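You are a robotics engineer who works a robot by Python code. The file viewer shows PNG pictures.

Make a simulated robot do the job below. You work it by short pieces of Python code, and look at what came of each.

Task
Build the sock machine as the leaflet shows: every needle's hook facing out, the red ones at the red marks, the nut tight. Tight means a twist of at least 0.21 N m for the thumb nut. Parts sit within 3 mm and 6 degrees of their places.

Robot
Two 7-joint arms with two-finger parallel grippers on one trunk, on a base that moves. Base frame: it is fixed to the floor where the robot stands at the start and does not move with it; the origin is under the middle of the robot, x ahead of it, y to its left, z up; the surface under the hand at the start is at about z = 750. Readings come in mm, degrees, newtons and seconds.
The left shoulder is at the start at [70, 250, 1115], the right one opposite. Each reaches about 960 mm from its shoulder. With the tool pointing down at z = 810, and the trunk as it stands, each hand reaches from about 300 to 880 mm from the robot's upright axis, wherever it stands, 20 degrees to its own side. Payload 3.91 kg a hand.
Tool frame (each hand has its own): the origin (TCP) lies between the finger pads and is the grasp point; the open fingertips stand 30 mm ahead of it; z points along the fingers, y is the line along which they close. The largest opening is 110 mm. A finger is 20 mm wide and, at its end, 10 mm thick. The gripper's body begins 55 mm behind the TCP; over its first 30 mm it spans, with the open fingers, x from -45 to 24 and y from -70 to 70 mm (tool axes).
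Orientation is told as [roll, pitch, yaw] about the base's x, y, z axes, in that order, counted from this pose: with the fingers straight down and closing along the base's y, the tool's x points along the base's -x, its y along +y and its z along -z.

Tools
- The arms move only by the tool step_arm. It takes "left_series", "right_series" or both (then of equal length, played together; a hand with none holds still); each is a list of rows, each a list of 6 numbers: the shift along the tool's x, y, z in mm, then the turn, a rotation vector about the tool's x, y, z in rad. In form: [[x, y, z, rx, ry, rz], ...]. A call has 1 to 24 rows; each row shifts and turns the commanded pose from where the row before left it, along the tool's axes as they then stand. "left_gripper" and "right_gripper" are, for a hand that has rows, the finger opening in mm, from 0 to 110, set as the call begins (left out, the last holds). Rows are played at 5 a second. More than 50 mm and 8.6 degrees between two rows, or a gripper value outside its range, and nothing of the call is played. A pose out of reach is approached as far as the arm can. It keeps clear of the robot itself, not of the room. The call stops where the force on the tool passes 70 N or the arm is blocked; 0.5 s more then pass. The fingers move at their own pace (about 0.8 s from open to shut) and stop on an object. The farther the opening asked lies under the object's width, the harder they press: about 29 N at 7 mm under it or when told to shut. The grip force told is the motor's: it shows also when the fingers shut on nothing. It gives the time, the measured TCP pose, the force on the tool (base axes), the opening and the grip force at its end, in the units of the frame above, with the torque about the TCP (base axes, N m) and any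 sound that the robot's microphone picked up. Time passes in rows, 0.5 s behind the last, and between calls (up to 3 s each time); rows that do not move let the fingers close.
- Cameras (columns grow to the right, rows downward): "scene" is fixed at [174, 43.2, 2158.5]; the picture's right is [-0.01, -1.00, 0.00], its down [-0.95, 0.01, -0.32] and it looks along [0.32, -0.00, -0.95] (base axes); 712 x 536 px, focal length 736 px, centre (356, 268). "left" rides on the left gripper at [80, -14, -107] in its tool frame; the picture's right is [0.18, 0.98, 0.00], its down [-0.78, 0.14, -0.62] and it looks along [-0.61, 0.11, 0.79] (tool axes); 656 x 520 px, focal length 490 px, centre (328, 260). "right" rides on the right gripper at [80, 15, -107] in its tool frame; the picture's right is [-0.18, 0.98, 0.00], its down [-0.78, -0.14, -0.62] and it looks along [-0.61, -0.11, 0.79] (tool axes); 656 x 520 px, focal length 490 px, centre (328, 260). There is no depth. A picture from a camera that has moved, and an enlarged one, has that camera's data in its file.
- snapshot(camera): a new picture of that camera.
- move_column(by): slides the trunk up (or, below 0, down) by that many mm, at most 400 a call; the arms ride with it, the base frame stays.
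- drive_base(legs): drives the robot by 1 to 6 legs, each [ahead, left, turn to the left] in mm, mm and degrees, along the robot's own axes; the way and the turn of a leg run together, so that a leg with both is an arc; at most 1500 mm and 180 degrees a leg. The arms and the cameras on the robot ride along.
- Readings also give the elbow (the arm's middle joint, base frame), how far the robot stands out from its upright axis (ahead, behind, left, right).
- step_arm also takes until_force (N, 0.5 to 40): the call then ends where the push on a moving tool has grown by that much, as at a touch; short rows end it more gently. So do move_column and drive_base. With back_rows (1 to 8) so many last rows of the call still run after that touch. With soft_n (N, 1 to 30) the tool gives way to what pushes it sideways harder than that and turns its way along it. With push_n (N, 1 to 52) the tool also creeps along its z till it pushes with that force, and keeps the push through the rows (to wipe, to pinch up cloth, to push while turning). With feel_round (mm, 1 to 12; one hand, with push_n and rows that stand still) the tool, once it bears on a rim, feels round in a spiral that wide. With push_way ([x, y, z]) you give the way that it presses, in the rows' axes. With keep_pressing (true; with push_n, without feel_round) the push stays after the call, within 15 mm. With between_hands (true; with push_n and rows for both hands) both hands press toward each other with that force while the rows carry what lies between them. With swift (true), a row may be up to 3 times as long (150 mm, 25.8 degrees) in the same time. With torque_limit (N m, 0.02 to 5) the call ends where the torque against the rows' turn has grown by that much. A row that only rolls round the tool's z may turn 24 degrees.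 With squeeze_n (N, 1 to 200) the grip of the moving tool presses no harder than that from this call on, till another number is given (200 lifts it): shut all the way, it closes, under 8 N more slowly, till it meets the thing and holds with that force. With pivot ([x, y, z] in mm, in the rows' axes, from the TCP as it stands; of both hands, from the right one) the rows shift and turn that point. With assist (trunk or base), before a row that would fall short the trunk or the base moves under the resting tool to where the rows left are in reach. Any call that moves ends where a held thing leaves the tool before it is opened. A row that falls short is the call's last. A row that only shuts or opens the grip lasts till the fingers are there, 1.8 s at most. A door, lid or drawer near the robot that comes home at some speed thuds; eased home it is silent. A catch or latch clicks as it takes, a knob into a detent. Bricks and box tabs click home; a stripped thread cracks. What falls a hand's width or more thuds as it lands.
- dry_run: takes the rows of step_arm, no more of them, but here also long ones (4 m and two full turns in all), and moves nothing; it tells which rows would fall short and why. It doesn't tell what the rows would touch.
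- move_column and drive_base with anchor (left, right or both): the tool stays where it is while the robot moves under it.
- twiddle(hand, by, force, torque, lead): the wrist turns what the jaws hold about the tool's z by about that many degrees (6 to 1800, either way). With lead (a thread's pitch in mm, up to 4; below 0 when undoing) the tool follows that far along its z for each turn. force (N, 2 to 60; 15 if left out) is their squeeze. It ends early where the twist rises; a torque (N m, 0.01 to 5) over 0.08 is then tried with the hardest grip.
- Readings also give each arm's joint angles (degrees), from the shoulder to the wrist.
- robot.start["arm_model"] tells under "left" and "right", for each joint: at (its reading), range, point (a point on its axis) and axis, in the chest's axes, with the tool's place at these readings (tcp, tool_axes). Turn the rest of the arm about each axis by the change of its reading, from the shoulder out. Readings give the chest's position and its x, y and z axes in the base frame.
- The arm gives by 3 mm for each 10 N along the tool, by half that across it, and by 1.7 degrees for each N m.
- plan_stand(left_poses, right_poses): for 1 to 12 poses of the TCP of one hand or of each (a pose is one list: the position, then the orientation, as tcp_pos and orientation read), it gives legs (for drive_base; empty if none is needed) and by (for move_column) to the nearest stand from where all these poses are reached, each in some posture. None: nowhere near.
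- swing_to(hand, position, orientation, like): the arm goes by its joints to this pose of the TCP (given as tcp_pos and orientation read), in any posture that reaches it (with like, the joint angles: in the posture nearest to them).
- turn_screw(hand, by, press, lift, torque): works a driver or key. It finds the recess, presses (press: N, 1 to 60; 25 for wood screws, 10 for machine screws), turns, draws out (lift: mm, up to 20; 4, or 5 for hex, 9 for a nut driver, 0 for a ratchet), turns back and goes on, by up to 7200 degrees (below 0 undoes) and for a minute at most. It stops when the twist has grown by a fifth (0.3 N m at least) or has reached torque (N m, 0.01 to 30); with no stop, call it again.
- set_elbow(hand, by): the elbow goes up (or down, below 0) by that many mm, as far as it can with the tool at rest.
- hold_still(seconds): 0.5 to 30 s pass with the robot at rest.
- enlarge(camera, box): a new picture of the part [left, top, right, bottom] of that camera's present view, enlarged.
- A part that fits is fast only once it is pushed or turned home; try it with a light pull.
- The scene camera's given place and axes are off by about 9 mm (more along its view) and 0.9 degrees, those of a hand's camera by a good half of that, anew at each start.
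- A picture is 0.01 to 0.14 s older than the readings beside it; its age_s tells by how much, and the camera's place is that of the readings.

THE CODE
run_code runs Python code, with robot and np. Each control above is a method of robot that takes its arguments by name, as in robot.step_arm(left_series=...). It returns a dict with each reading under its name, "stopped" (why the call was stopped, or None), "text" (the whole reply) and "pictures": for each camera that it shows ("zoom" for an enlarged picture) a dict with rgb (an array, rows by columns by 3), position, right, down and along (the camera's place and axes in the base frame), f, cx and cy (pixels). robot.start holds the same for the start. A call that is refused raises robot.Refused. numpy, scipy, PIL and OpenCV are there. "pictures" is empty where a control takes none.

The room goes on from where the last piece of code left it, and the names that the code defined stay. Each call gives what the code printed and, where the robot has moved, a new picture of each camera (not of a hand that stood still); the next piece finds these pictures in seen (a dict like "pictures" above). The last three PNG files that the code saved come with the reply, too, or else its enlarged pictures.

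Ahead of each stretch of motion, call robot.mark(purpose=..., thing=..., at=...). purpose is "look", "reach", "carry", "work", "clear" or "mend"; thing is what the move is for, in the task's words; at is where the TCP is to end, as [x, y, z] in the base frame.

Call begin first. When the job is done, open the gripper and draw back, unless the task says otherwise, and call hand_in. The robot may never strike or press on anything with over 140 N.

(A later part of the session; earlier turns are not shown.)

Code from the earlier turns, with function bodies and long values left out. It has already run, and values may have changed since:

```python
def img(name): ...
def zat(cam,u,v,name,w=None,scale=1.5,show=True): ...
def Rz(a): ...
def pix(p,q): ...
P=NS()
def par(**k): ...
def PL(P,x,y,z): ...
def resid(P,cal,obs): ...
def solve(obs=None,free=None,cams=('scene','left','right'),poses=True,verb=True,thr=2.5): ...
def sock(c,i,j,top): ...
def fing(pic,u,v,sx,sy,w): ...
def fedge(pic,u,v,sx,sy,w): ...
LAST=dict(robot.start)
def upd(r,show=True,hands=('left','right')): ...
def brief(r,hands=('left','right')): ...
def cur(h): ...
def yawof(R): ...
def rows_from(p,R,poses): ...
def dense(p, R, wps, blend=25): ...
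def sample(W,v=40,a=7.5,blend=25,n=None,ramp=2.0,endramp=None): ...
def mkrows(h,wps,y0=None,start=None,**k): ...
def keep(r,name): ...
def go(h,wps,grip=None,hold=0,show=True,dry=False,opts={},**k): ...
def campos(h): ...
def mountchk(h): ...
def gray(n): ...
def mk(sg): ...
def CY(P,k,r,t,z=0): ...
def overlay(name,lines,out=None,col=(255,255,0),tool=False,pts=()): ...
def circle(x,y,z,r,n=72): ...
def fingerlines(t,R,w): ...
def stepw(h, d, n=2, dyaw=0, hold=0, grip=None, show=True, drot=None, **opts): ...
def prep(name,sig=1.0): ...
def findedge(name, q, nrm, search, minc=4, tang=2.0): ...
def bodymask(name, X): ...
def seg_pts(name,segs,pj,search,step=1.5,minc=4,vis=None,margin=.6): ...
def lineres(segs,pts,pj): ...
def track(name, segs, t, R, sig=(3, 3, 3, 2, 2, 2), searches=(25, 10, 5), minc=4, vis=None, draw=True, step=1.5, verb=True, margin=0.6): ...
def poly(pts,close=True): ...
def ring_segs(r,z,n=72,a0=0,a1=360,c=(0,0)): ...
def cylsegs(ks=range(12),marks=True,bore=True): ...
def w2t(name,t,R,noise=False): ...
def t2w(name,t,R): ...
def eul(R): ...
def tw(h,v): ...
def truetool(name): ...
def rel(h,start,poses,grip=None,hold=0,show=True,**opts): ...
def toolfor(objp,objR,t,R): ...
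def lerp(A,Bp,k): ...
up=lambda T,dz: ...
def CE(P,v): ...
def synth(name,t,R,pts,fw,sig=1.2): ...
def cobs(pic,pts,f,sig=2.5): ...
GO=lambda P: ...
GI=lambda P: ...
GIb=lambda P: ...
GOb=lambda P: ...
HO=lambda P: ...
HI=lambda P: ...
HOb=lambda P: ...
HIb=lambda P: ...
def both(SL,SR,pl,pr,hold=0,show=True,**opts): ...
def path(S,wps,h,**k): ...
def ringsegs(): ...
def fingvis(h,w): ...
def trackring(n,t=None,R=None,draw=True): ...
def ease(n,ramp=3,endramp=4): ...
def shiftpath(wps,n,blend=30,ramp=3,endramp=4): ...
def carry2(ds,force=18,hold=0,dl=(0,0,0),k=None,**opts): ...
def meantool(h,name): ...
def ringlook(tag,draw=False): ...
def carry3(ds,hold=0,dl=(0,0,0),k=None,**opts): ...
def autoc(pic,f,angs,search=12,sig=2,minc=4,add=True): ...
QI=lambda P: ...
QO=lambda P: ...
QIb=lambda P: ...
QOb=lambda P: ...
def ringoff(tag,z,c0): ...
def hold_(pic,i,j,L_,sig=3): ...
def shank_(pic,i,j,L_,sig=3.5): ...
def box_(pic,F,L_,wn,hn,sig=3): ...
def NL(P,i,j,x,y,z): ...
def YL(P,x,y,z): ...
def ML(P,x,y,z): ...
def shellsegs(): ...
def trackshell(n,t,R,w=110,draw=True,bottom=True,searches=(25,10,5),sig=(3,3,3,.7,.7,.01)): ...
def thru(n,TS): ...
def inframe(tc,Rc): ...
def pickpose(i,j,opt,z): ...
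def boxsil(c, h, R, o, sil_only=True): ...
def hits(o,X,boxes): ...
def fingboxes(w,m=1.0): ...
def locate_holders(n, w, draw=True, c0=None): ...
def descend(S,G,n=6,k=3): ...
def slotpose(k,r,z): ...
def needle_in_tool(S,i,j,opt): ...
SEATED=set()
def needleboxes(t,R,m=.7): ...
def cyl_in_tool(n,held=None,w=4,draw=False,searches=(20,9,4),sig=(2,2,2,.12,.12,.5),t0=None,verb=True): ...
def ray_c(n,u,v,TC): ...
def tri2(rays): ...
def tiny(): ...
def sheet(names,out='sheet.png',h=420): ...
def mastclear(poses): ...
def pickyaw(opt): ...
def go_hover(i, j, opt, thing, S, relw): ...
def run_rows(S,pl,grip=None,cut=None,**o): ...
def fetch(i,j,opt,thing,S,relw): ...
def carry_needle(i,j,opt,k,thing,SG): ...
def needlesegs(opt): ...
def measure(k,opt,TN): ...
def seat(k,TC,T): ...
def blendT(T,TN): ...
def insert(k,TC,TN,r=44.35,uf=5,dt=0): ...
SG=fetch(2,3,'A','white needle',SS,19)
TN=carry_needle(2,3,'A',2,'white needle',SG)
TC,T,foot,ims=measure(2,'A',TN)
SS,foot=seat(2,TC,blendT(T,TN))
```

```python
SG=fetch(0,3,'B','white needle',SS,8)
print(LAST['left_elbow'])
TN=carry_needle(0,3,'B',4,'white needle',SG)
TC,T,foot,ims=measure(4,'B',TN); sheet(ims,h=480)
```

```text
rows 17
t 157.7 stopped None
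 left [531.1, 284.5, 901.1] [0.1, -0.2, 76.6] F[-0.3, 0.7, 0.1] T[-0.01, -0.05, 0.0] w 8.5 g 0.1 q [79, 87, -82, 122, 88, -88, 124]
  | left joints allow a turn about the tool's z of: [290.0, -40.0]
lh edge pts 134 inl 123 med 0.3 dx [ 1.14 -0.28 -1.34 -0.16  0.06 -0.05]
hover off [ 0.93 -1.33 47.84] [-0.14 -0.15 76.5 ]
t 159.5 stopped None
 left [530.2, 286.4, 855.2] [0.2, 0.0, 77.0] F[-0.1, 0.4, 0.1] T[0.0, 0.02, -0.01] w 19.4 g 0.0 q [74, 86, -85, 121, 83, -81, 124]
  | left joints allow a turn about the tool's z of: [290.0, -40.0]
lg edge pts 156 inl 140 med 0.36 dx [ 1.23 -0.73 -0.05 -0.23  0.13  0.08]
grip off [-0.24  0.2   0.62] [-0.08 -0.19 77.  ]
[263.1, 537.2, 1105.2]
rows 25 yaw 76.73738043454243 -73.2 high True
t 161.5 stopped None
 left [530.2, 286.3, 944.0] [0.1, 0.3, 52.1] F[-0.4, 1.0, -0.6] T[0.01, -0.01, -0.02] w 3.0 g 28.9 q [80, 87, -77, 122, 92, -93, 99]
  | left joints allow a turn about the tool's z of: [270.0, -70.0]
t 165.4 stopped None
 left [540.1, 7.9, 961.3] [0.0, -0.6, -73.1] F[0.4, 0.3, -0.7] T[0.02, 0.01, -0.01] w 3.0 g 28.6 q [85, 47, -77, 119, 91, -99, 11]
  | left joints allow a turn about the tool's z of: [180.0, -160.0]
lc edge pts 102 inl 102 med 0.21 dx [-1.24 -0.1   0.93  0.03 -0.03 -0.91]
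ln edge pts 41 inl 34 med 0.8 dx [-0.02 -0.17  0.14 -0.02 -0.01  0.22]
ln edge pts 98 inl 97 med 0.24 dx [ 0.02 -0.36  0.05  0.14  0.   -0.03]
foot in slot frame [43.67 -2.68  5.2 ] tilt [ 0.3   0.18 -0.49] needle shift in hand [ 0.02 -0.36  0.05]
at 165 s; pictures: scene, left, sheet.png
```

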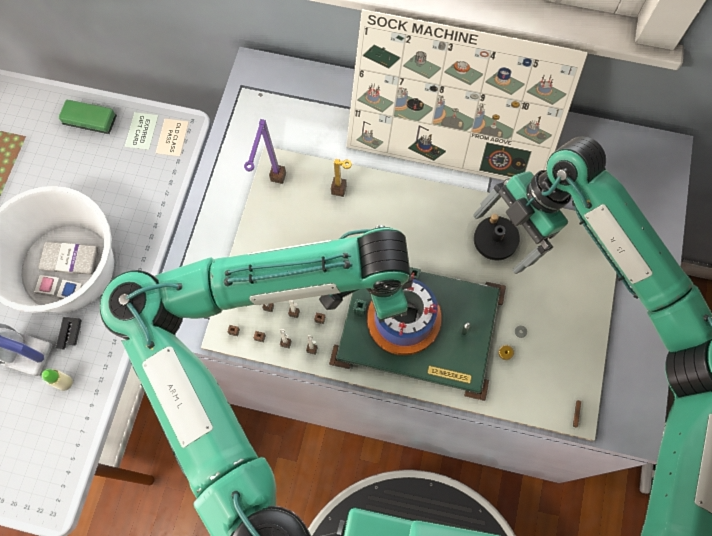

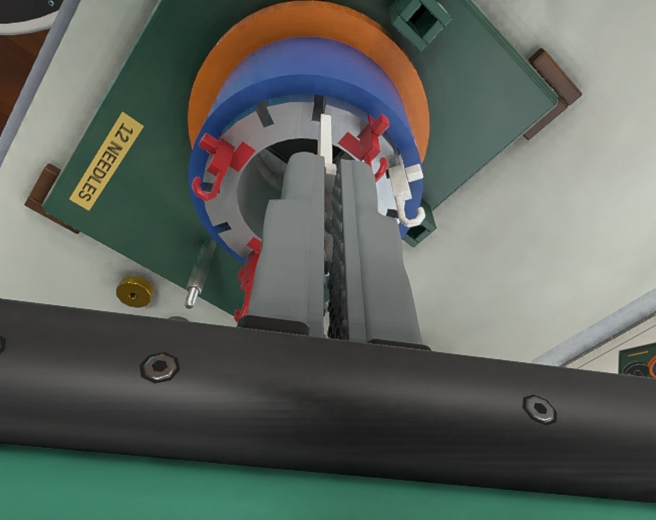

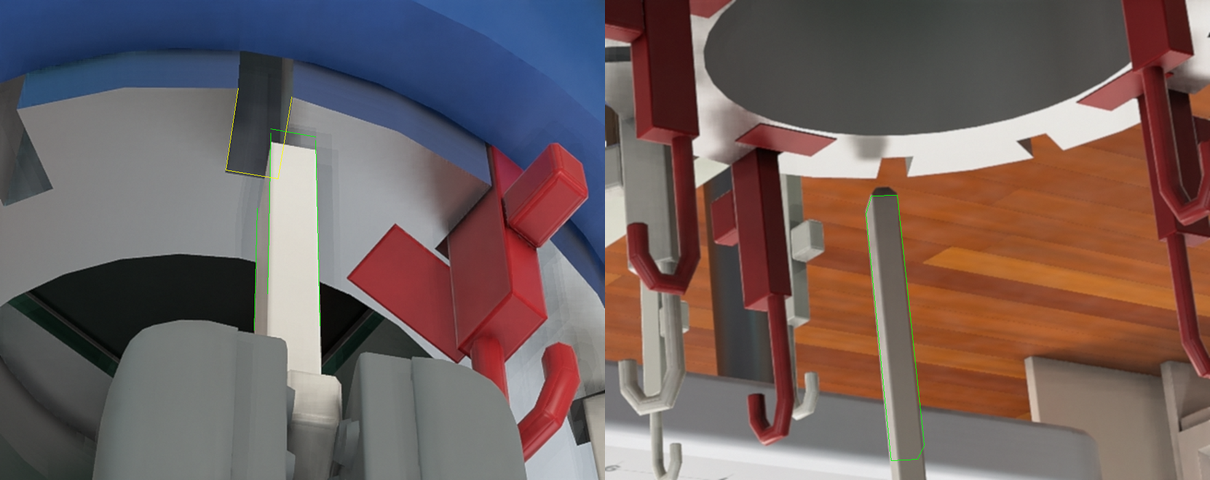

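```python
src=open('lib6.py').read()
src=src.replace("T=track('ln',sg,*TN,sig=(.7,.5,.1,.3,.05,.05),searches=(14,8,4)","T=track('ln',sg[:1],*TN,sig=(1.5,.01,.01,.01,.01,.01),searches=(40,20,8),minc=3,draw=False,step=.4,margin=.9,verb=False)\n    T=track('ln',sg,*T,sig=(.7,.5,.1,.3,.05,.05),searches=(14,8,4)")
open('lib6.py','w').write(src); exec(src)
TC,T,foot,ims=measure(4,'B',TN); sheet(ims,h=700)
print(t2w('lc',*TC)[0],eul(t2w('lc',*TC)[1]))
```

```text
lc edge pts 102 inl 102 med 0.21 dx [-1.24 -0.1   0.94  0.03 -0.03 -0.91]
ln edge pts 41 inl 34 med 0.79 dx [-0.02 -0.17  0.14 -0.02 -0.01  0.22]
ln edge pts 107 inl 105 med 0.37 dx [ 0.03 -0.18 -0.07  0.16 -0.02  0.03]
foot in slot frame [42.58 -2.84  5.32] tilt [ 0.32  0.2  -0.55] needle shift in hand [-1.07 -0.18 -0.07]
[551.01 -40.52 864.2 ] [ -0.04  -0.   -12.51]
at 165 s; pictures: sheet.png
```

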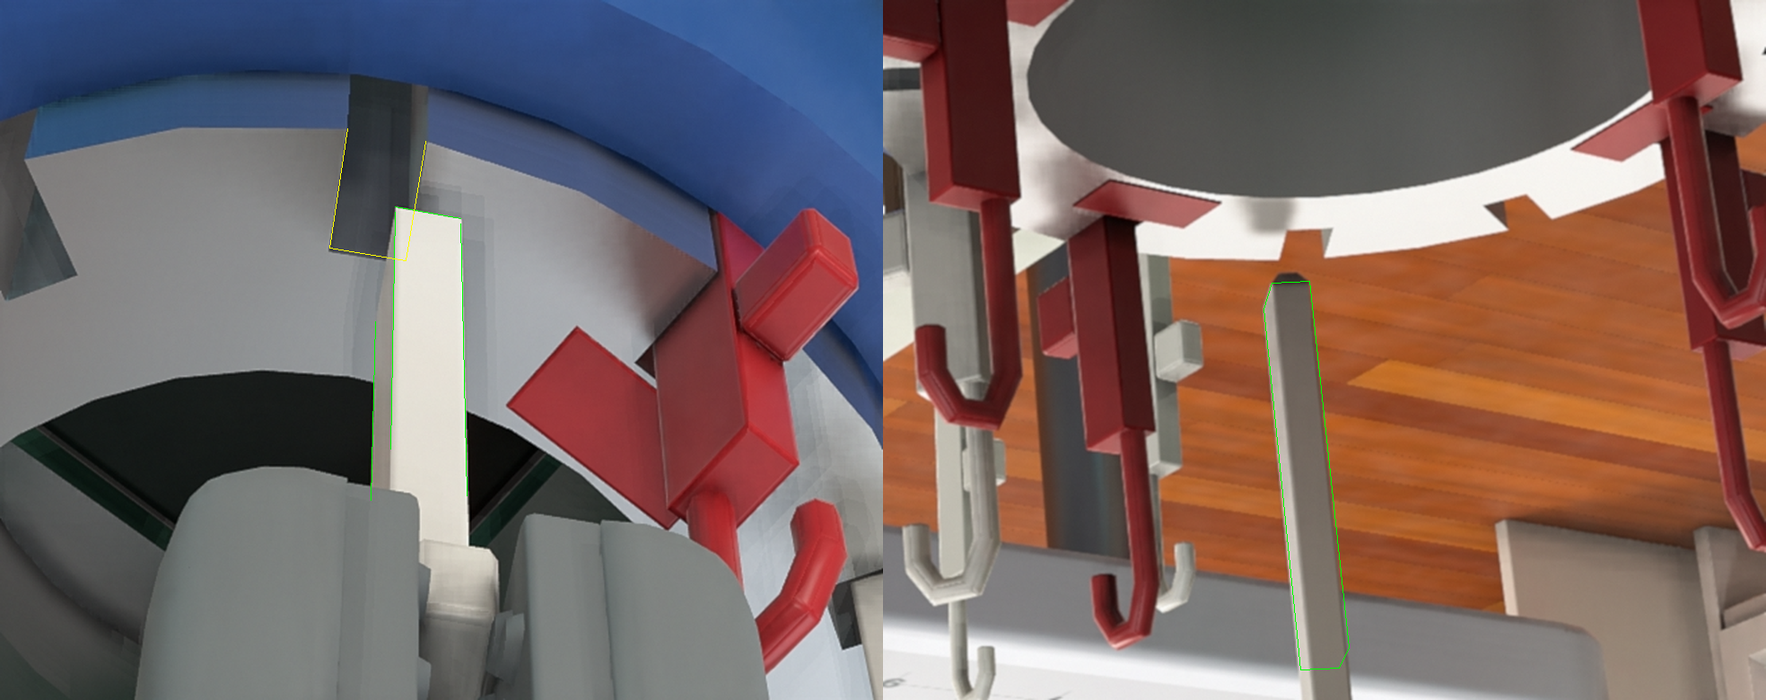

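```python
def nudge(k,TC,T,r=44.35,z=2.5):
    S=inframe(*TC); G=toolfor(Rz(30*k)@[r,0,z],TC[1].T@T[1],*T)
    return rel('left',S,[lerp(S,G,.55),G])
def finish(k,opt,TC,T,TN,foot,lim=1.6):
    if abs(foot[1])>lim or abs(foot[0]-44.35)>2.2:
        nudge(k,TC,T); TC,T2,foot,ims=measure(k,opt,T); assert abs(foot[1])<1.6; T=T2
    elif abs(T[0][0]-TN[0][0])<.7: T=blendT(T,TN)
    SS,foot=seat(k,TC,T); assert foot[2]<-53; SEATED.add(k); return SS
P['ea']=-12.6
SS=finish(4,'B',TC,T,TN,foot); img('lc2').save('lc2.png')
```

```text
t 166.2 stopped None
 left [536.2, 9.8, 959.1] [0.0, -0.6, -73.1] F[0.6, -0.6, 0.0] T[-0.04, -0.03, -0.03] w 3.0 g 29.1 q [85, 47, -77, 120, 91, -99, 12]
  | left joints allow a turn about the tool's z of: [180.0, -160.0]
lc edge pts 76 inl 76 med 0.26 dx [-0.64 -0.41 -0.29  0.02 -0.06 -0.32]
ln edge pts 25 inl 21 med 0.42 dx [ 0.13 -0.07 -0.03 -0.01  0.    0.1 ]
ln edge pts 108 inl 107 med 0.31 dx [ 0.02  0.02 -0.05 -0.04 -0.01  0.01]
foot in slot frame [44.7   0.3   2.48] tilt [ 0.2   0.3  -0.63] needle shift in hand [ 0.04  0.02 -0.05]
t 170.0 stopped None
 left [536.0, 6.3, 902.0] [-0.2, -0.1, -72.5] F[-0.1, 0.8, 1.0] T[0.01, 0.0, -0.01] w 3.0 g 29.3 q [79, 47, -80, 120, 85, -95, 12]
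  | left joints allow a turn about the tool's z of: [180.0, -160.0]
lc2 edge pts 45 inl 45 med 0.3 dx [-0.18  0.1  -0.15  0.01 -0.   -0.  ]
seated foot [ 44.36   0.1  -53.9 ]
at 170 s; pictures: scene, left, lc2.png
```

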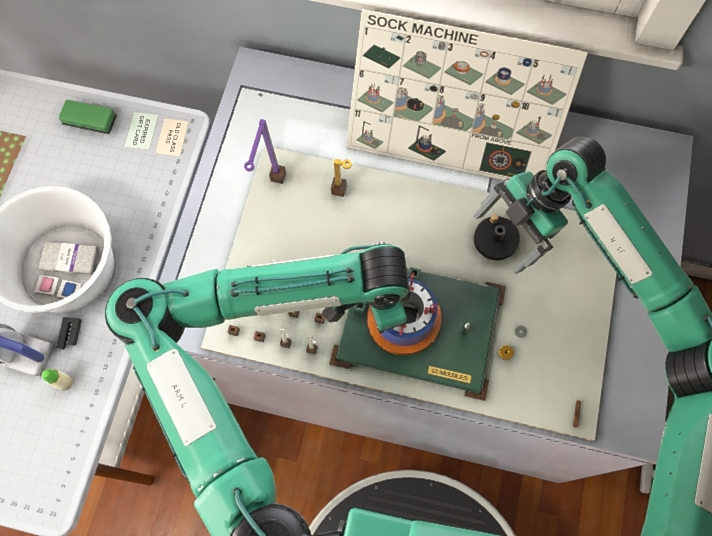

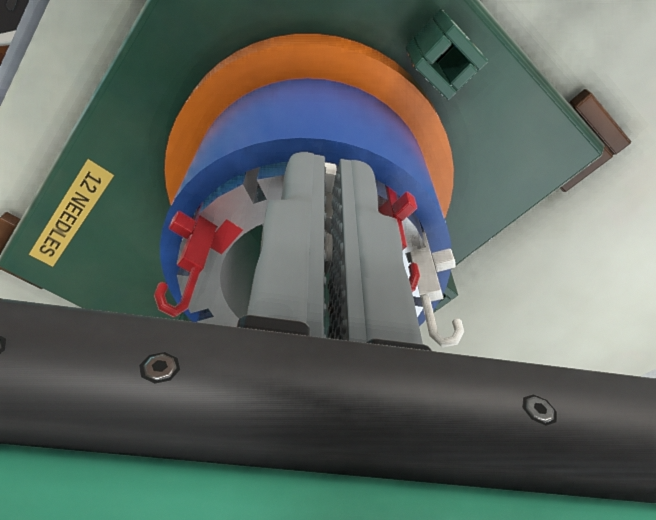

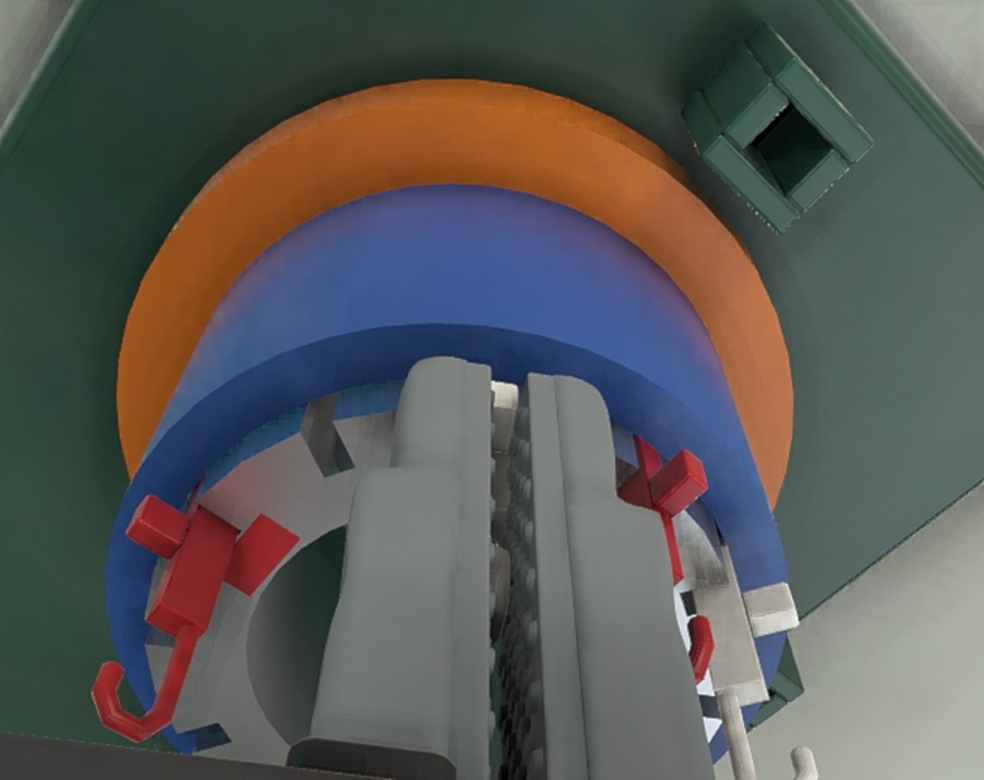

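```python
SG=fetch(2,2,'A','white needle',SS,8)
TN=carry_needle(2,2,'A',1,'white needle',SG)
TC,T,foot,ims=measure(1,'A',TN); sheet(ims,h=480)
```

```text
rows 15
t 173.9 stopped None
 left [639.1, 206.6, 900.4] [-0.3, 0.1, -103.0] F[0.4, 0.4, 0.2] T[0.0, 0.01, -0.02] w 8.4 g 0.1 q [79, 67, -79, 106, 86, -92, -53]
  | left joints allow a turn about the tool's z of: [110.0, -220.0]
lh edge pts 218 inl 217 med 0.31 dx [-0.45 -0.9  -0.66 -0.24 -0.05 -0.06]
hover off [ 0.21 -0.28 47.81] [  -0.41    0.22 -103.01]
t 175.8 stopped None
 left [638.7, 207.0, 852.5] [0.2, 0.0, -103.5] F[1.2, -0.4, -0.1] T[0.04, 0.03, 0.02] w 19.4 g 0.0 q [74, 67, -80, 105, 82, -87, -54]
  | left joints allow a turn about the tool's z of: [110.0, -220.0]
lg edge pts 232 inl 218 med 0.25 dx [-0.8  -0.96 -1.2  -0.13 -0.16 -0.17]
grip off [-0.61 -0.47  0.28] [   0.02    0.24 -103.51]
rows 22 yaw -103.26261956545757 17.4 high True
t 180.8 stopped None
 left [598.6, -24.6, 960.2] [-0.4, -0.1, 17.0] F[0.5, 1.5, 0.0] T[0.02, 0.01, 0.04] w 3.1 g 28.8 q [86, 40, -79, 107, 89, -99, 95]
  | left joints allow a turn about the tool's z of: [260.0, -70.0]
lc edge pts 96 inl 96 med 0.43 dx [-0.06  0.17  0.07 -0.02  0.    0.7 ]
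ln edge pts 9 inl 6 med 0.33 dx [ 0.14  0.04  0.03  0.    0.   -0.05]
ln edge pts 143 inl 141 med 0.56 dx [ 0.05 -0.13 -0.13  0.01 -0.04  0.01]
foot in slot frame [44.76 -0.65  5.05] tilt [-0.29 -0.25  0.37] needle shift in hand [ 0.32 -0.13 -0.13]
at 181 s; pictures: scene, left, sheet.png
```

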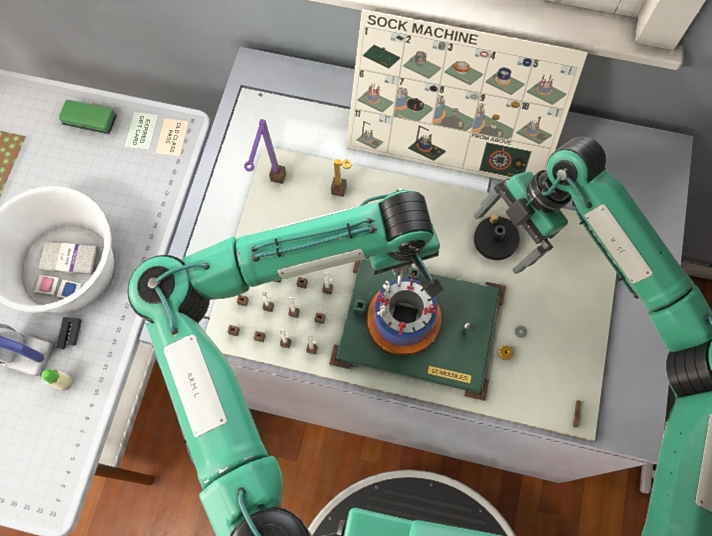

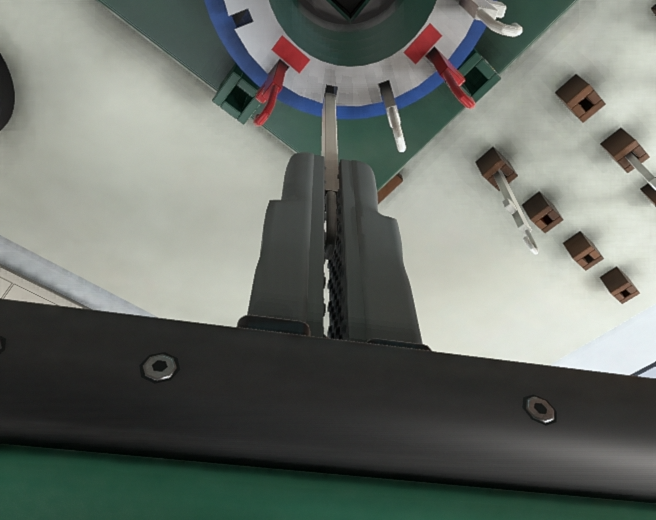

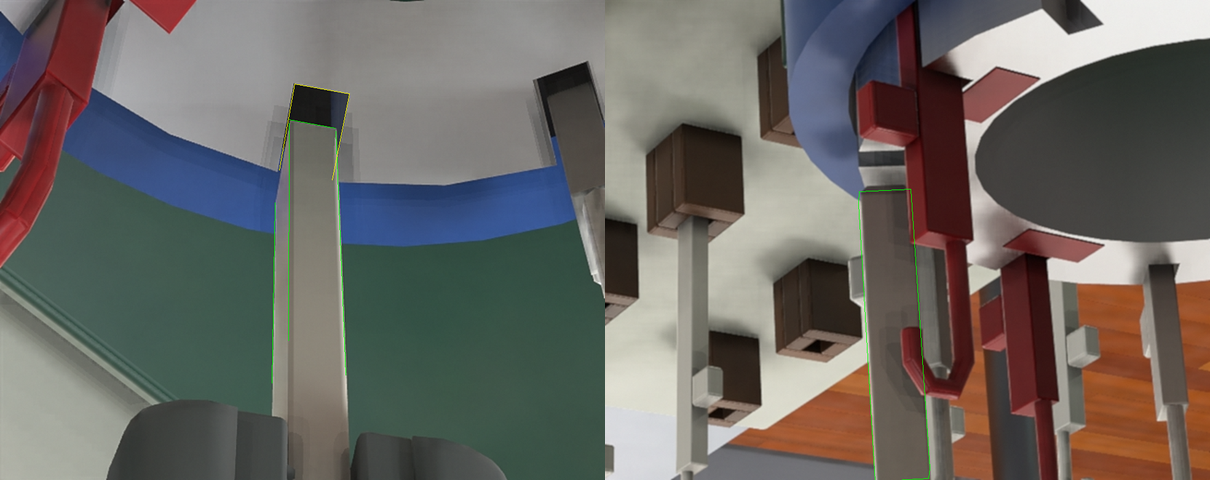

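```python
P['ea']=-13.0
SS=finish(1,'A',TC,T,TN,foot); i1=img('lc2')
SG=fetch(1,2,'B','white needle',SS,8)
TN=carry_needle(1,2,'B',5,'white needle',SG)
TC,T,foot,ims=measure(5,'B',TN); sheet([i1]+ims,h=420)
```

```text
t 184.8 stopped None
 left [598.4, -24.0, 900.4] [-0.2, 0.4, 17.0] F[1.7, -1.3, 0.7] T[-0.04, -0.07, -0.01] w 3.1 g 29.3 q [82, 41, -82, 107, 85, -94, 95]
  | left joints allow a turn about the tool's z of: [260.0, -80.0]
lc2 edge pts 105 inl 105 med 0.36 dx [-0.23  0.13  0.12 -0.01  0.04  0.32]
seated foot [ 43.89   0.36 -55.06]
rows 16
t 189.1 stopped None
 left [579.8, 221.0, 902.0] [0.3, 0.5, 76.3] F[0.2, 0.1, 0.5] T[0.02, -0.02, 0.0] w 8.1 g 0.0 q [76, 74, -77, 116, 87, -91, 129]
  | left joints allow a turn about the tool's z of: [300.0, -40.0]
lh edge pts 359 inl 345 med 0.35 dx [-0.49  0.32 -0.1   0.02 -0.03 -0.  ]
hover off [ 2.24  0.27 49.05] [ 0.28  0.51 76.3 ]
t 190.9 stopped None
 left [579.4, 221.0, 853.4] [0.0, -0.5, 76.7] F[-0.5, 0.2, 0.3] T[-0.01, -0.01, 0.0] w 19.5 g 0.0 q [71, 74, -79, 115, 82, -86, 130]
  | left joints allow a turn about the tool's z of: [300.0, -40.0]
lg edge pts 334 inl 326 med 0.36 dx [ 1.24  1.34 -0.62 -0.21 -0.08 -0.05]
grip off [ 1.36  0.82 -0.48] [-0.12 -0.32 76.74]
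rows 22 yaw 76.73738043454243 -43.0 high True
t 195.9 stopped None
 left [516.7, -8.8, 957.3] [0.4, -0.1, -43.1] F[0.0, 0.8, 0.8] T[0.02, 0.02, 0.01] w 2.9 g 29.5 q [85, 44, -78, 122, 91, -99, 46]
  | left joints allow a turn about the tool's z of: [210.0, -120.0]
lc edge pts 90 inl 90 med 0.23 dx [ 0.11 -1.4   0.59  0.04 -0.03  0.15]
ln edge pts 27 inl 20 med 1.37 dx [ 0.06  0.19 -0.03  0.01  0.   -0.1 ]
ln edge pts 108 inl 108 med 0.23 dx [-0.01  0.02  0.01 -0.09  0.    0.01]
foot in slot frame [43.33  1.4   3.04] tilt [-0.46 -0.36 -0.14] needle shift in hand [-0.05  0.02  0.01]
at 196 s; pictures: scene, left, sheet.png
```

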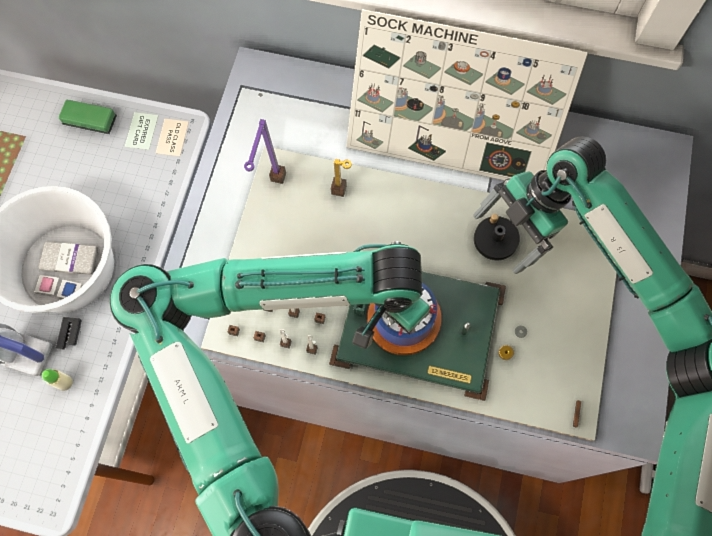

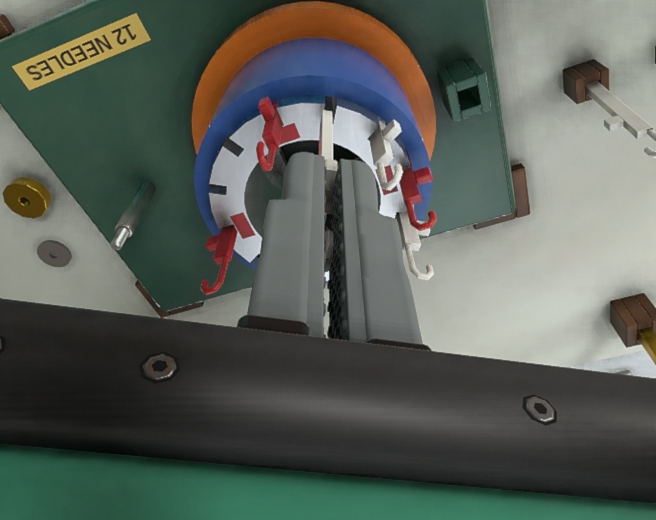

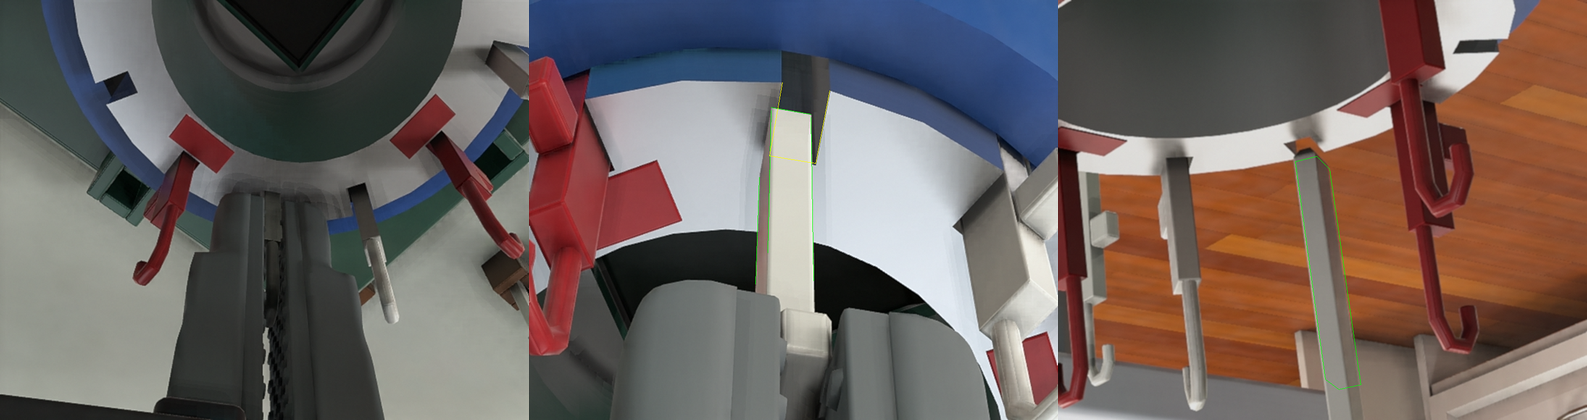

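```python
src=open('lib6.py').read().replace("slotpose(k,44.5,5)","slotpose(k,44.5,6)").replace("(G[0]-[0,0,59])","(G[0]-[0,0,60])"); open('lib6.py','w').write(src); exec(src)
SS=finish(5,'B',TC,T,TN,foot); i1=img('lc2')
SG=fetch(0,1,'A','white needle',SS,8)
TN=carry_needle(0,1,'A',7,'white needle',SG)
TC,T,foot,ims=measure(7,'A',TN); sheet([i1]+ims,h=420)
```

```text
t 199.8 stopped None
 left [515.6, -5.3, 900.1] [-0.1, -0.3, -43.1] F[-0.2, 0.3, 2.1] T[0.05, -0.04, 0.02] w 2.9 g 29.4 q [80, 45, -82, 122, 84, -94, 45]
  | left joints allow a turn about the tool's z of: [210.0, -130.0]
lc2 edge pts 47 inl 46 med 0.17 dx [ 0.29 -0.6   0.1   0.   -0.02  0.19]
seated foot [ 45.51  -0.11 -53.39]
rows 15
t 203.4 stopped None
 left [507.3, 184.7, 898.5] [0.4, -0.4, -103.4] F[-0.4, 0.9, 0.1] T[0.04, 0.0, -0.01] w 8.2 g 0.1 q [76, 76, -78, 129, 86, -90, -39]
  | left joints allow a turn about the tool's z of: [130.0, -210.0]
lh edge pts 185 inl 185 med 0.29 dx [-0.61  0.57  0.75  0.16 -0.09  0.06]
hover off [ 1.64 -0.47 45.28] [   0.57   -0.39 -103.29]
t 205.0 stopped None
 left [505.0, 184.6, 853.9] [-0.3, -0.3, -103.3] F[-0.3, 0.1, 0.3] T[0.0, -0.02, 0.0] w 19.7 g 0.0 q [72, 76, -82, 128, 80, -85, -39]
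  | left joints allow a turn about the tool's z of: [130.0, -210.0]
lg edge pts 168 inl 155 med 0.3 dx [-0.1  -0.18  0.37  0.01 -0.21 -0.01]
grip off [-0.18  0.63  1.39] [  -0.36    0.1  -103.36]
rows 19 yaw -103.26261956545757 -163.0 high True
t 209.4 stopped None
 left [504.9, -53.5, 960.4] [-0.3, -0.2, -163.1] F[-0.2, 0.4, -0.1] T[-0.03, -0.04, -0.01] w 2.9 g 28.8 q [89, 38, -82, 120, 93, -97, -69]
  | left joints allow a turn about the tool's z of: [100.0, -240.0]
lc edge pts 102 inl 102 med 0.37 dx [-0.49  0.92  0.71  0.    0.04  0.02]
ln edge pts 23 inl 23 med 0.53 dx [ 0.16 -0.1   0.08  0.    0.   -0.05]
ln edge pts 124 inl 119 med 0.26 dx [ 0.02  0.07 -0.07 -0.16 -0.01  0.06]
foot in slot frame [45.65  0.02  4.42] tilt [-0.06 -0.41  0.02] needle shift in hand [-0.58  0.07 -0.07]
at 209 s; pictures: scene, left, sheet.png
```

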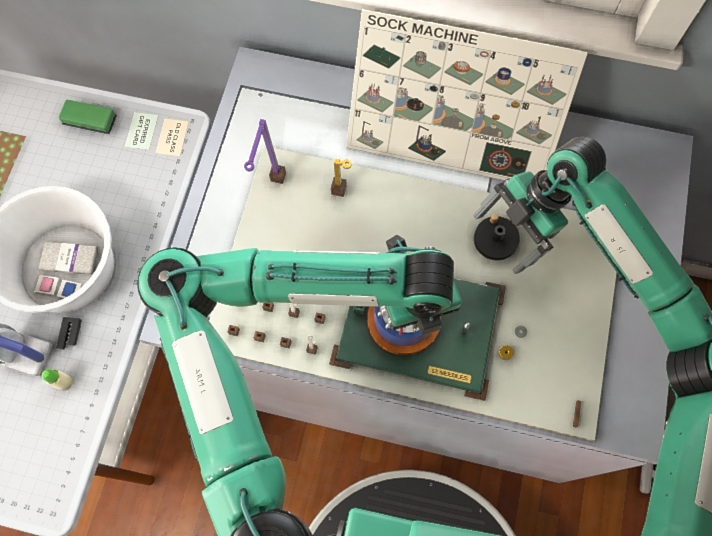

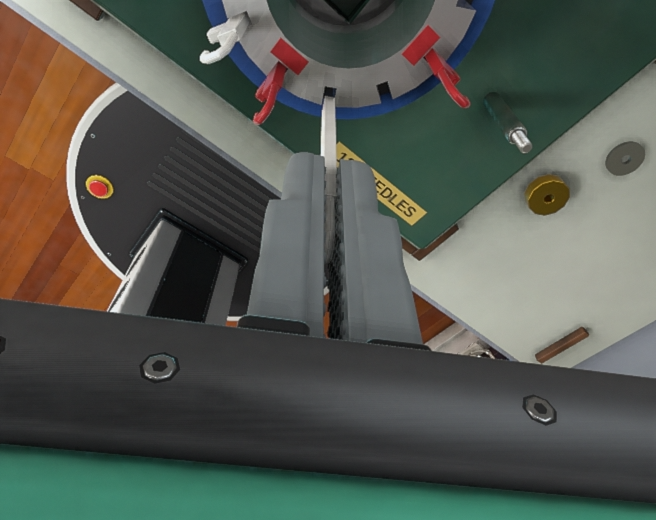

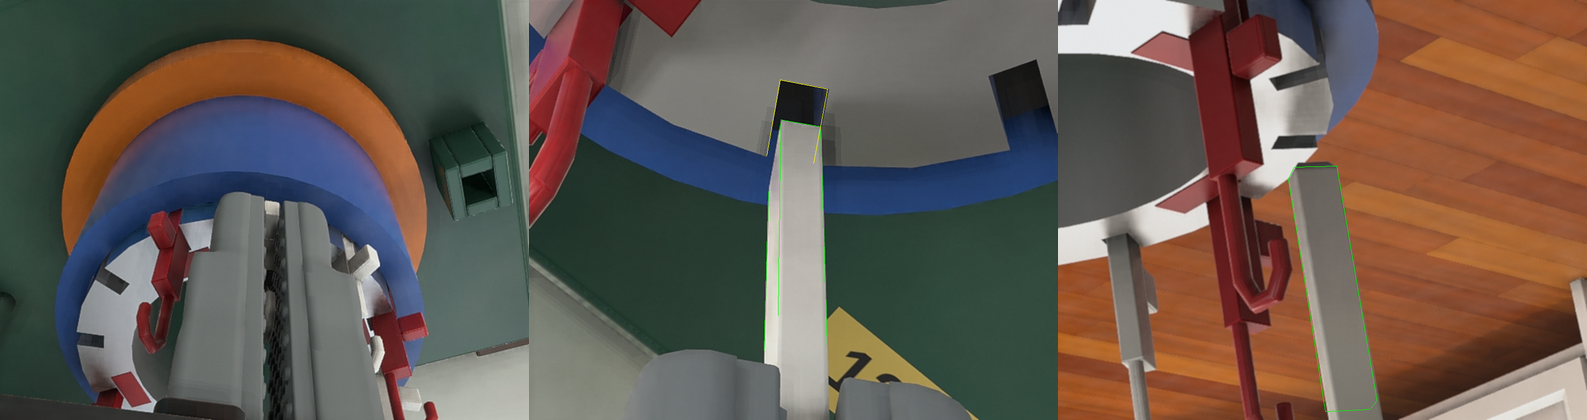

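```python
SS=finish(7,'A',TC,T,T,foot); i1=img('lc2')
SG=fetch(0,0,'A','white needle',SS,8)
TN=carry_needle(0,0,'A',8,'white needle',SG)
TC,T,foot,ims=measure(8,'A',TN); sheet([i1]+ims,h=420)
```

```text
t 213.3 stopped None
 left [506.1, -53.3, 900.9] [-0.2, 0.2, -162.9] F[-0.5, -0.5, 0.0] T[-0.02, -0.02, -0.01] w 2.9 g 28.7 q [83, 38, -85, 120, 85, -93, -69]
  | left joints allow a turn about the tool's z of: [100.0, -240.0]
lc2 edge pts 118 inl 118 med 0.36 dx [-1.5  -0.11  0.98  0.01  0.06 -0.04]
seated foot [ 43.75   0.46 -55.04]
rows 15
t 217.0 stopped None
 left [495.7, 134.5, 903.2] [0.1, 0.2, -103.2] F[0.0, 0.0, 0.4] T[0.0, 0.03, 0.0] w 8.1 g 0.0 q [82, 69, -84, 132, 87, -91, -29]
  | left joints allow a turn about the tool's z of: [140.0, -200.0]
lh edge pts 129 inl 127 med 0.33 dx [-0.61 -0.92 -1.01  0.17  0.06  0.06]
hover off [ 1.2   1.21 49.46] [   0.31    0.18 -103.05]
t 218.7 stopped None
 left [494.6, 132.8, 853.6] [-0.1, 0.1, -103.7] F[-0.6, 0.3, 0.3] T[0.01, 0.01, 0.0] w 19.5 g 0.0 q [77, 68, -86, 131, 80, -87, -29]
  | left joints allow a turn about the tool's z of: [140.0, -200.0]
lg edge pts 144 inl 133 med 0.35 dx [-0.62  0.2   1.5   0.13  0.07  0.14]
grip off [-0.41 -0.57  0.77] [   0.09    0.12 -103.59]
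rows 18 yaw -103.26261956545757 -133.0 high True
t 223.0 stopped None
 left [516.9, -76.0, 961.9] [-0.1, 0.1, -133.2] F[0.0, -0.4, -0.7] T[0.01, 0.01, -0.03] w 3.0 g 29.4 q [89, 34, -82, 116, 92, -98, -39]
  | left joints allow a turn about the tool's z of: [130.0, -210.0]
lc edge pts 112 inl 108 med 0.36 dx [ 0.54 -1.01 -0.22  0.02  0.04  1.17]
ln edge pts 18 inl 18 med 0.18 dx [ 0.13  0.02  0.03 -0.    0.    0.06]
ln edge pts 136 inl 121 med 0.23 dx [ 0.01 -0.25 -0.01  0.14 -0.   -0.04]
foot in slot frame [45.98  2.28  5.72] tilt [-0.11 -0.03  1.15] needle shift in hand [-0.13 -0.25 -0.01]
at 223 s; pictures: scene, left, sheet.png
```

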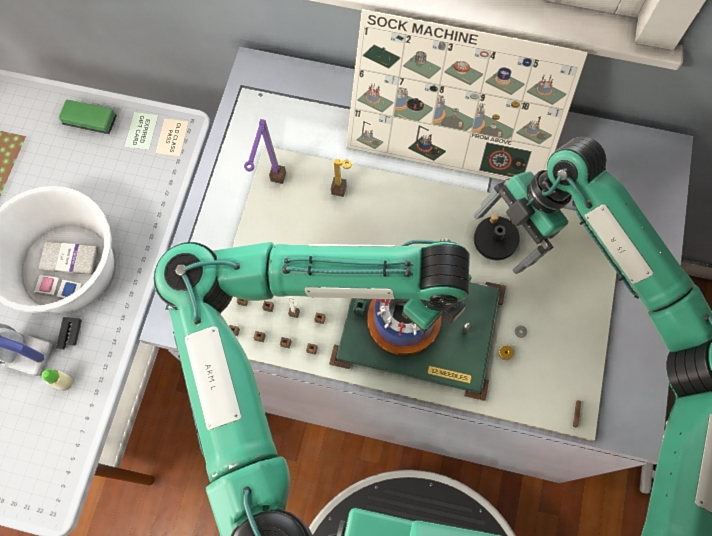

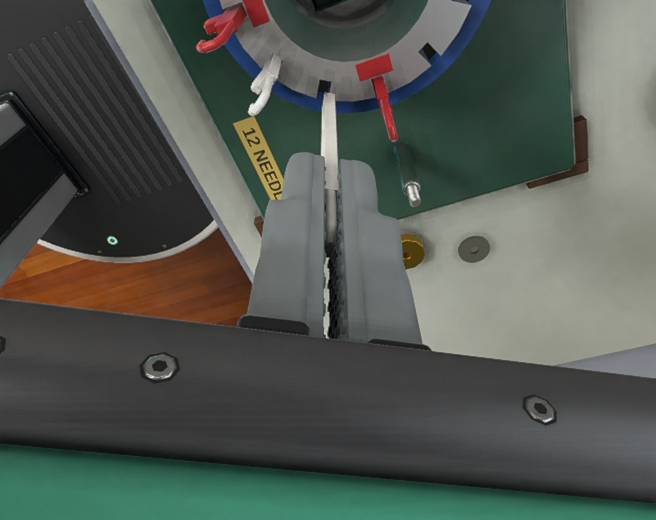

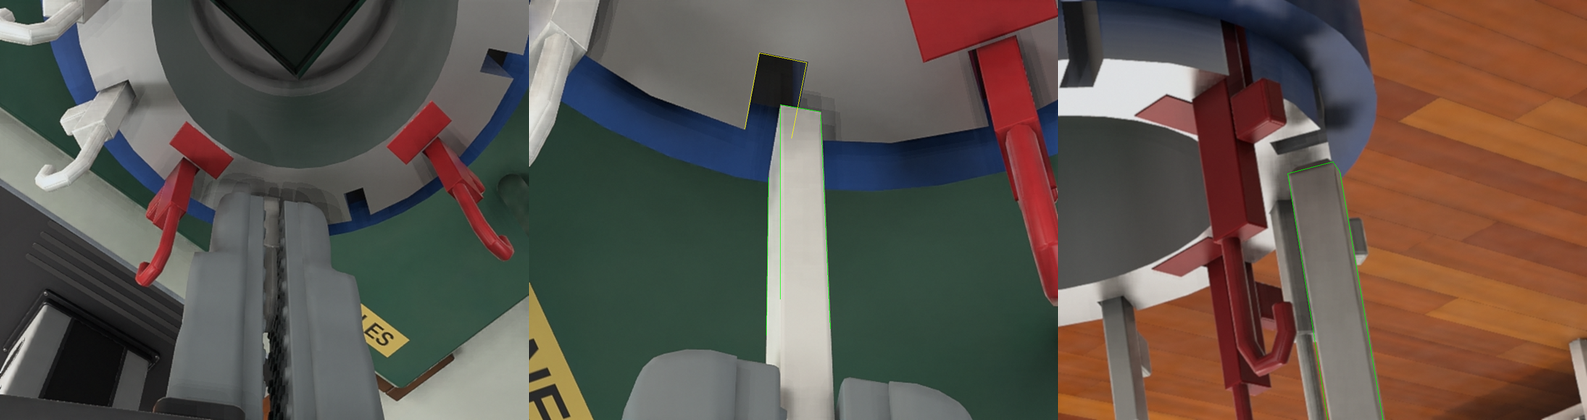

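```python
src=open('lib6.py').read().replace("for z in(5,17,34)]","for z in(4,14,30,46)]").replace("(S[0]+[0,0,57],y0),(S[0]+e*far+[0,0,57]","(S[0]+[0,0,68],y0),(S[0]+e*far+[0,0,66]").replace("ramp=1.2,endramp=4","ramp=2.2,endramp=4").replace("(S[0]+[0,0,55])","(S[0]+[0,0,66])"); open('lib6.py','w').write(src); exec(src)
P['ea']=-14.0
SS=finish(8,'A',TC,T,T,foot); i1=img('lc2')
SG=fetch(1,1,'A','white needle',SS,8)
TN=carry_needle(1,1,'A',10,'white needle',SG)
TC,T,foot,ims=measure(10,'A',TN); sheet([i1]+ims,h=420)
```

```text
t 223.9 stopped None
 left [516.1, -74.2, 960.4] [-0.1, 0.0, -133.2] F[0.6, 0.5, -0.8] T[-0.01, -0.02, -0.03] w 3.0 g 29.2 q [90, 35, -83, 116, 93, -96, -40]
  | left joints allow a turn about the tool's z of: [130.0, -210.0]
lc edge pts 95 inl 95 med 0.38 dx [-0.7   0.3  -1.06  0.01  0.03  0.21]
ln edge pts 17 inl 14 med 0.84 dx [ 0.15 -0.01  0.02 -0.    0.    0.06]
ln edge pts 131 inl 123 med 0.17 dx [ 0.01  0.04 -0.02 -0.04 -0.01 -0.02]
foot in slot frame [44.56 -0.33  2.44] tilt [-0.08 -0.14  1.12] needle shift in hand [ 0.02  0.04 -0.02]
t 228.0 stopped None
 left [517.6, -72.8, 902.8] [0.0, 0.3, -134.2] F[0.4, 0.8, 2.8] T[0.1, 0.03, 0.04] w 3.0 g 29.4 q [85, 35, -86, 116, 86, -93, -41]
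  | left joints allow a turn about the tool's z of: [130.0, -210.0]
lc2 edge pts 117 inl 117 med 0.34 dx [-0.69  0.66 -0.9   0.02  0.02  0.14]
seated foot [ 43.7    0.18 -54.61]
rows 17
t 232.1 stopped None
 left [568.3, 169.3, 902.9] [0.0, 0.3, -103.7] F[0.1, -0.8, 0.7] T[0.01, -0.02, -0.02] w 8.5 g 0.1 q [83, 69, -84, 119, 87, -91, -42]
  | left joints allow a turn about the tool's z of: [130.0, -210.0]
lh edge pts 328 inl 328 med 0.41 dx [ 0.56 -0.33  0.24  0.07  0.05  0.12]
hover off [ 2.39  0.22 48.76] [   0.03    0.33 -103.66]
t 233.8 stopped None
 left [567.7, 169.9, 853.3] [0.0, -0.1, -103.2] F[0.3, -0.1, 0.6] T[-0.02, -0.02, 0.0] w 19.7 g 0.1 q [78, 69, -86, 118, 83, -85, -42]
  | left joints allow a turn about the tool's z of: [130.0, -210.0]
lg edge pts 325 inl 311 med 0.4 dx [-0.51  0.85  0.76  0.04 -0.05 -0.02]
grip off [ 0.67 -0.31 -0.16] [  -0.05   -0.13 -103.15]
rows 20 yaw -103.26261956545757 -73.99999999999997 high True
t 238.4 stopped None
 left [564.8, -86.4, 961.9] [-0.1, -0.3, -74.2] F[1.0, -0.1, 0.6] T[-0.02, -0.03, -0.02] w 3.0 g 28.3 q [90, 33, -84, 107, 92, -96, 13]
  | left joints allow a turn about the tool's z of: [180.0, -160.0]
lc edge pts 107 inl 104 med 0.42 dx [-0.08 -0.69  0.55  0.    0.04  0.14]
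ln edge pts 23 inl 22 med 0.24 dx [ 0.22 -0.02 -0.07 -0.   -0.    0.05]
ln edge pts 142 inl 141 med 0.36 dx [ 0.04 -0.17 -0.1   0.07 -0.03 -0.03]
foot in slot frame [45.68  0.41  6.33] tilt [-0.09 -0.33  0.01] needle shift in hand [ 0.32 -0.17 -0.1 ]
at 238 s; pictures: scene, left, sheet.png
```

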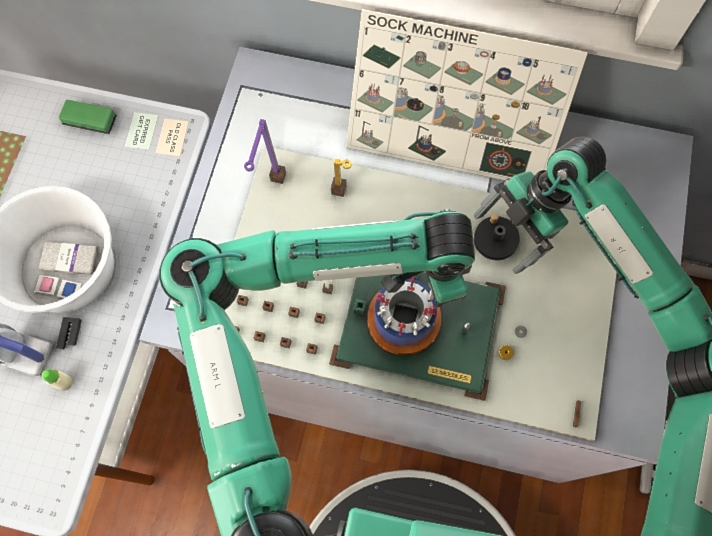

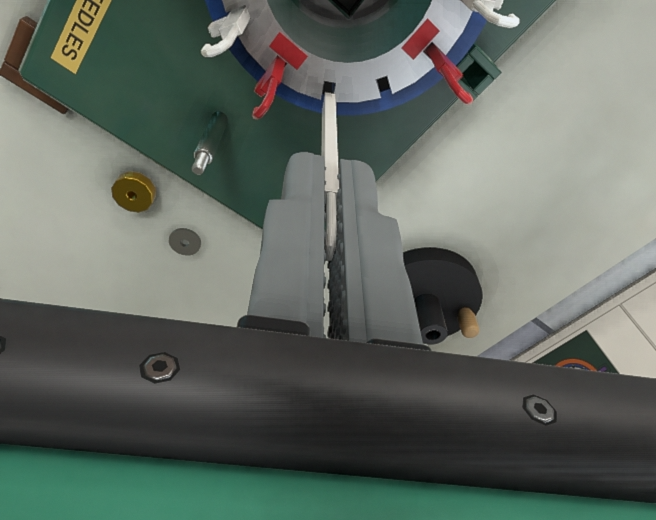

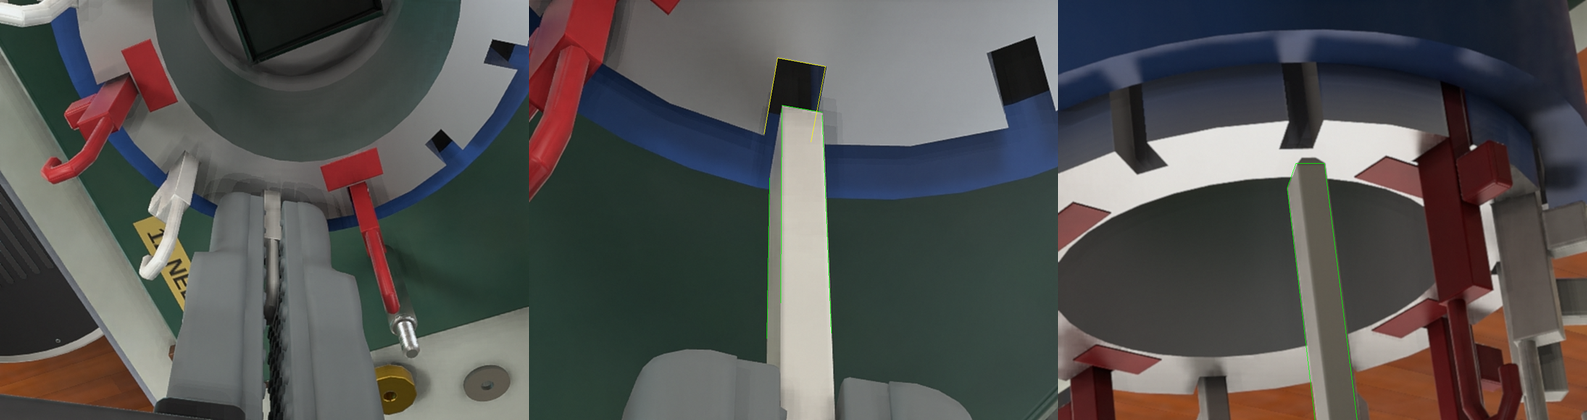

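```python
P['ea']=-14.2
SS=finish(10,'A',TC,T,TN,foot); i1=img('lc2')
SG=fetch(2,0,'A','white needle',SS,8)
TN=carry_needle(2,0,'A',11,'white needle',SG)
TC,T,foot,ims=measure(11,'A',TN); sheet([i1]+ims,h=420)
```

```text
t 242.2 stopped None
 left [563.4, -84.9, 900.8] [0.1, 0.0, -74.3] F[0.4, -0.7, 3.8] T[0.03, 0.04, 0.0] w 3.0 g 28.8 q [85, 33, -87, 108, 86, -91, 12]
  | left joints allow a turn about the tool's z of: [180.0, -160.0]
lc2 edge pts 107 inl 105 med 0.4 dx [-0.23 -0.34 -1.37  0.03  0.07 -0.2 ]
seated foot [ 43.84   0.13 -54.77]
rows 16
t 246.3 stopped None
 left [614.0, 106.6, 900.5] [0.1, 0.1, -103.0] F[-0.1, -0.9, -0.1] T[-0.01, 0.03, -0.03] w 8.4 g 0.1 q [84, 58, -85, 110, 87, -91, -38]
  | left joints allow a turn about the tool's z of: [130.0, -210.0]
lh edge pts 128 inl 115 med 0.39 dx [ 0.28  0.37  0.52 -0.23  0.1  -0.07]
hover off [-0.66  1.59 47.64] [  -0.09    0.02 -103.05]
t 248.1 stopped None
 left [613.6, 103.9, 854.4] [0.0, 0.1, -103.0] F[-0.3, -0.5, 0.5] T[-0.03, 0.01, 0.04] w 19.2 g 0.0 q [80, 57, -88, 109, 83, -86, -39]
  | left joints allow a turn about the tool's z of: [130.0, -210.0]
lg edge pts 129 inl 115 med 0.34 dx [-1.35  0.98 -0.66 -0.23  0.07 -0.15]
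grip off [ 0.47 -1.35  0.65] [  -0.19    0.04 -103.03]
rows 18 yaw -103.26261956545757 -44.2 high True
t 252.4 stopped None
 left [586.8, -73.8, 960.9] [0.1, 0.0, -44.1] F[0.3, 0.0, -0.6] T[-0.01, -0.02, 0.01] w 3.5 g 28.8 q [92, 34, -86, 105, 92, -95, 39]
  | left joints allow a turn about the tool's z of: [210.0, -130.0]
lc edge pts 98 inl 95 med 0.43 dx [ 1.06 -0.62 -1.16  0.03  0.04  0.29]
ln edge pts 16 inl 16 med 0.21 dx [ 0.14  0.07  0.02 -0.    0.    0.08]
ln edge pts 142 inl 141 med 0.29 dx [-0.01 -0.19  0.04  0.11  0.01  0.07]
foot in slot frame [44.55  0.02  4.82] tilt [ 0.17 -0.02  0.47] needle shift in hand [ 0.23 -0.19  0.04]
at 252 s; pictures: scene, left, sheet.png
```

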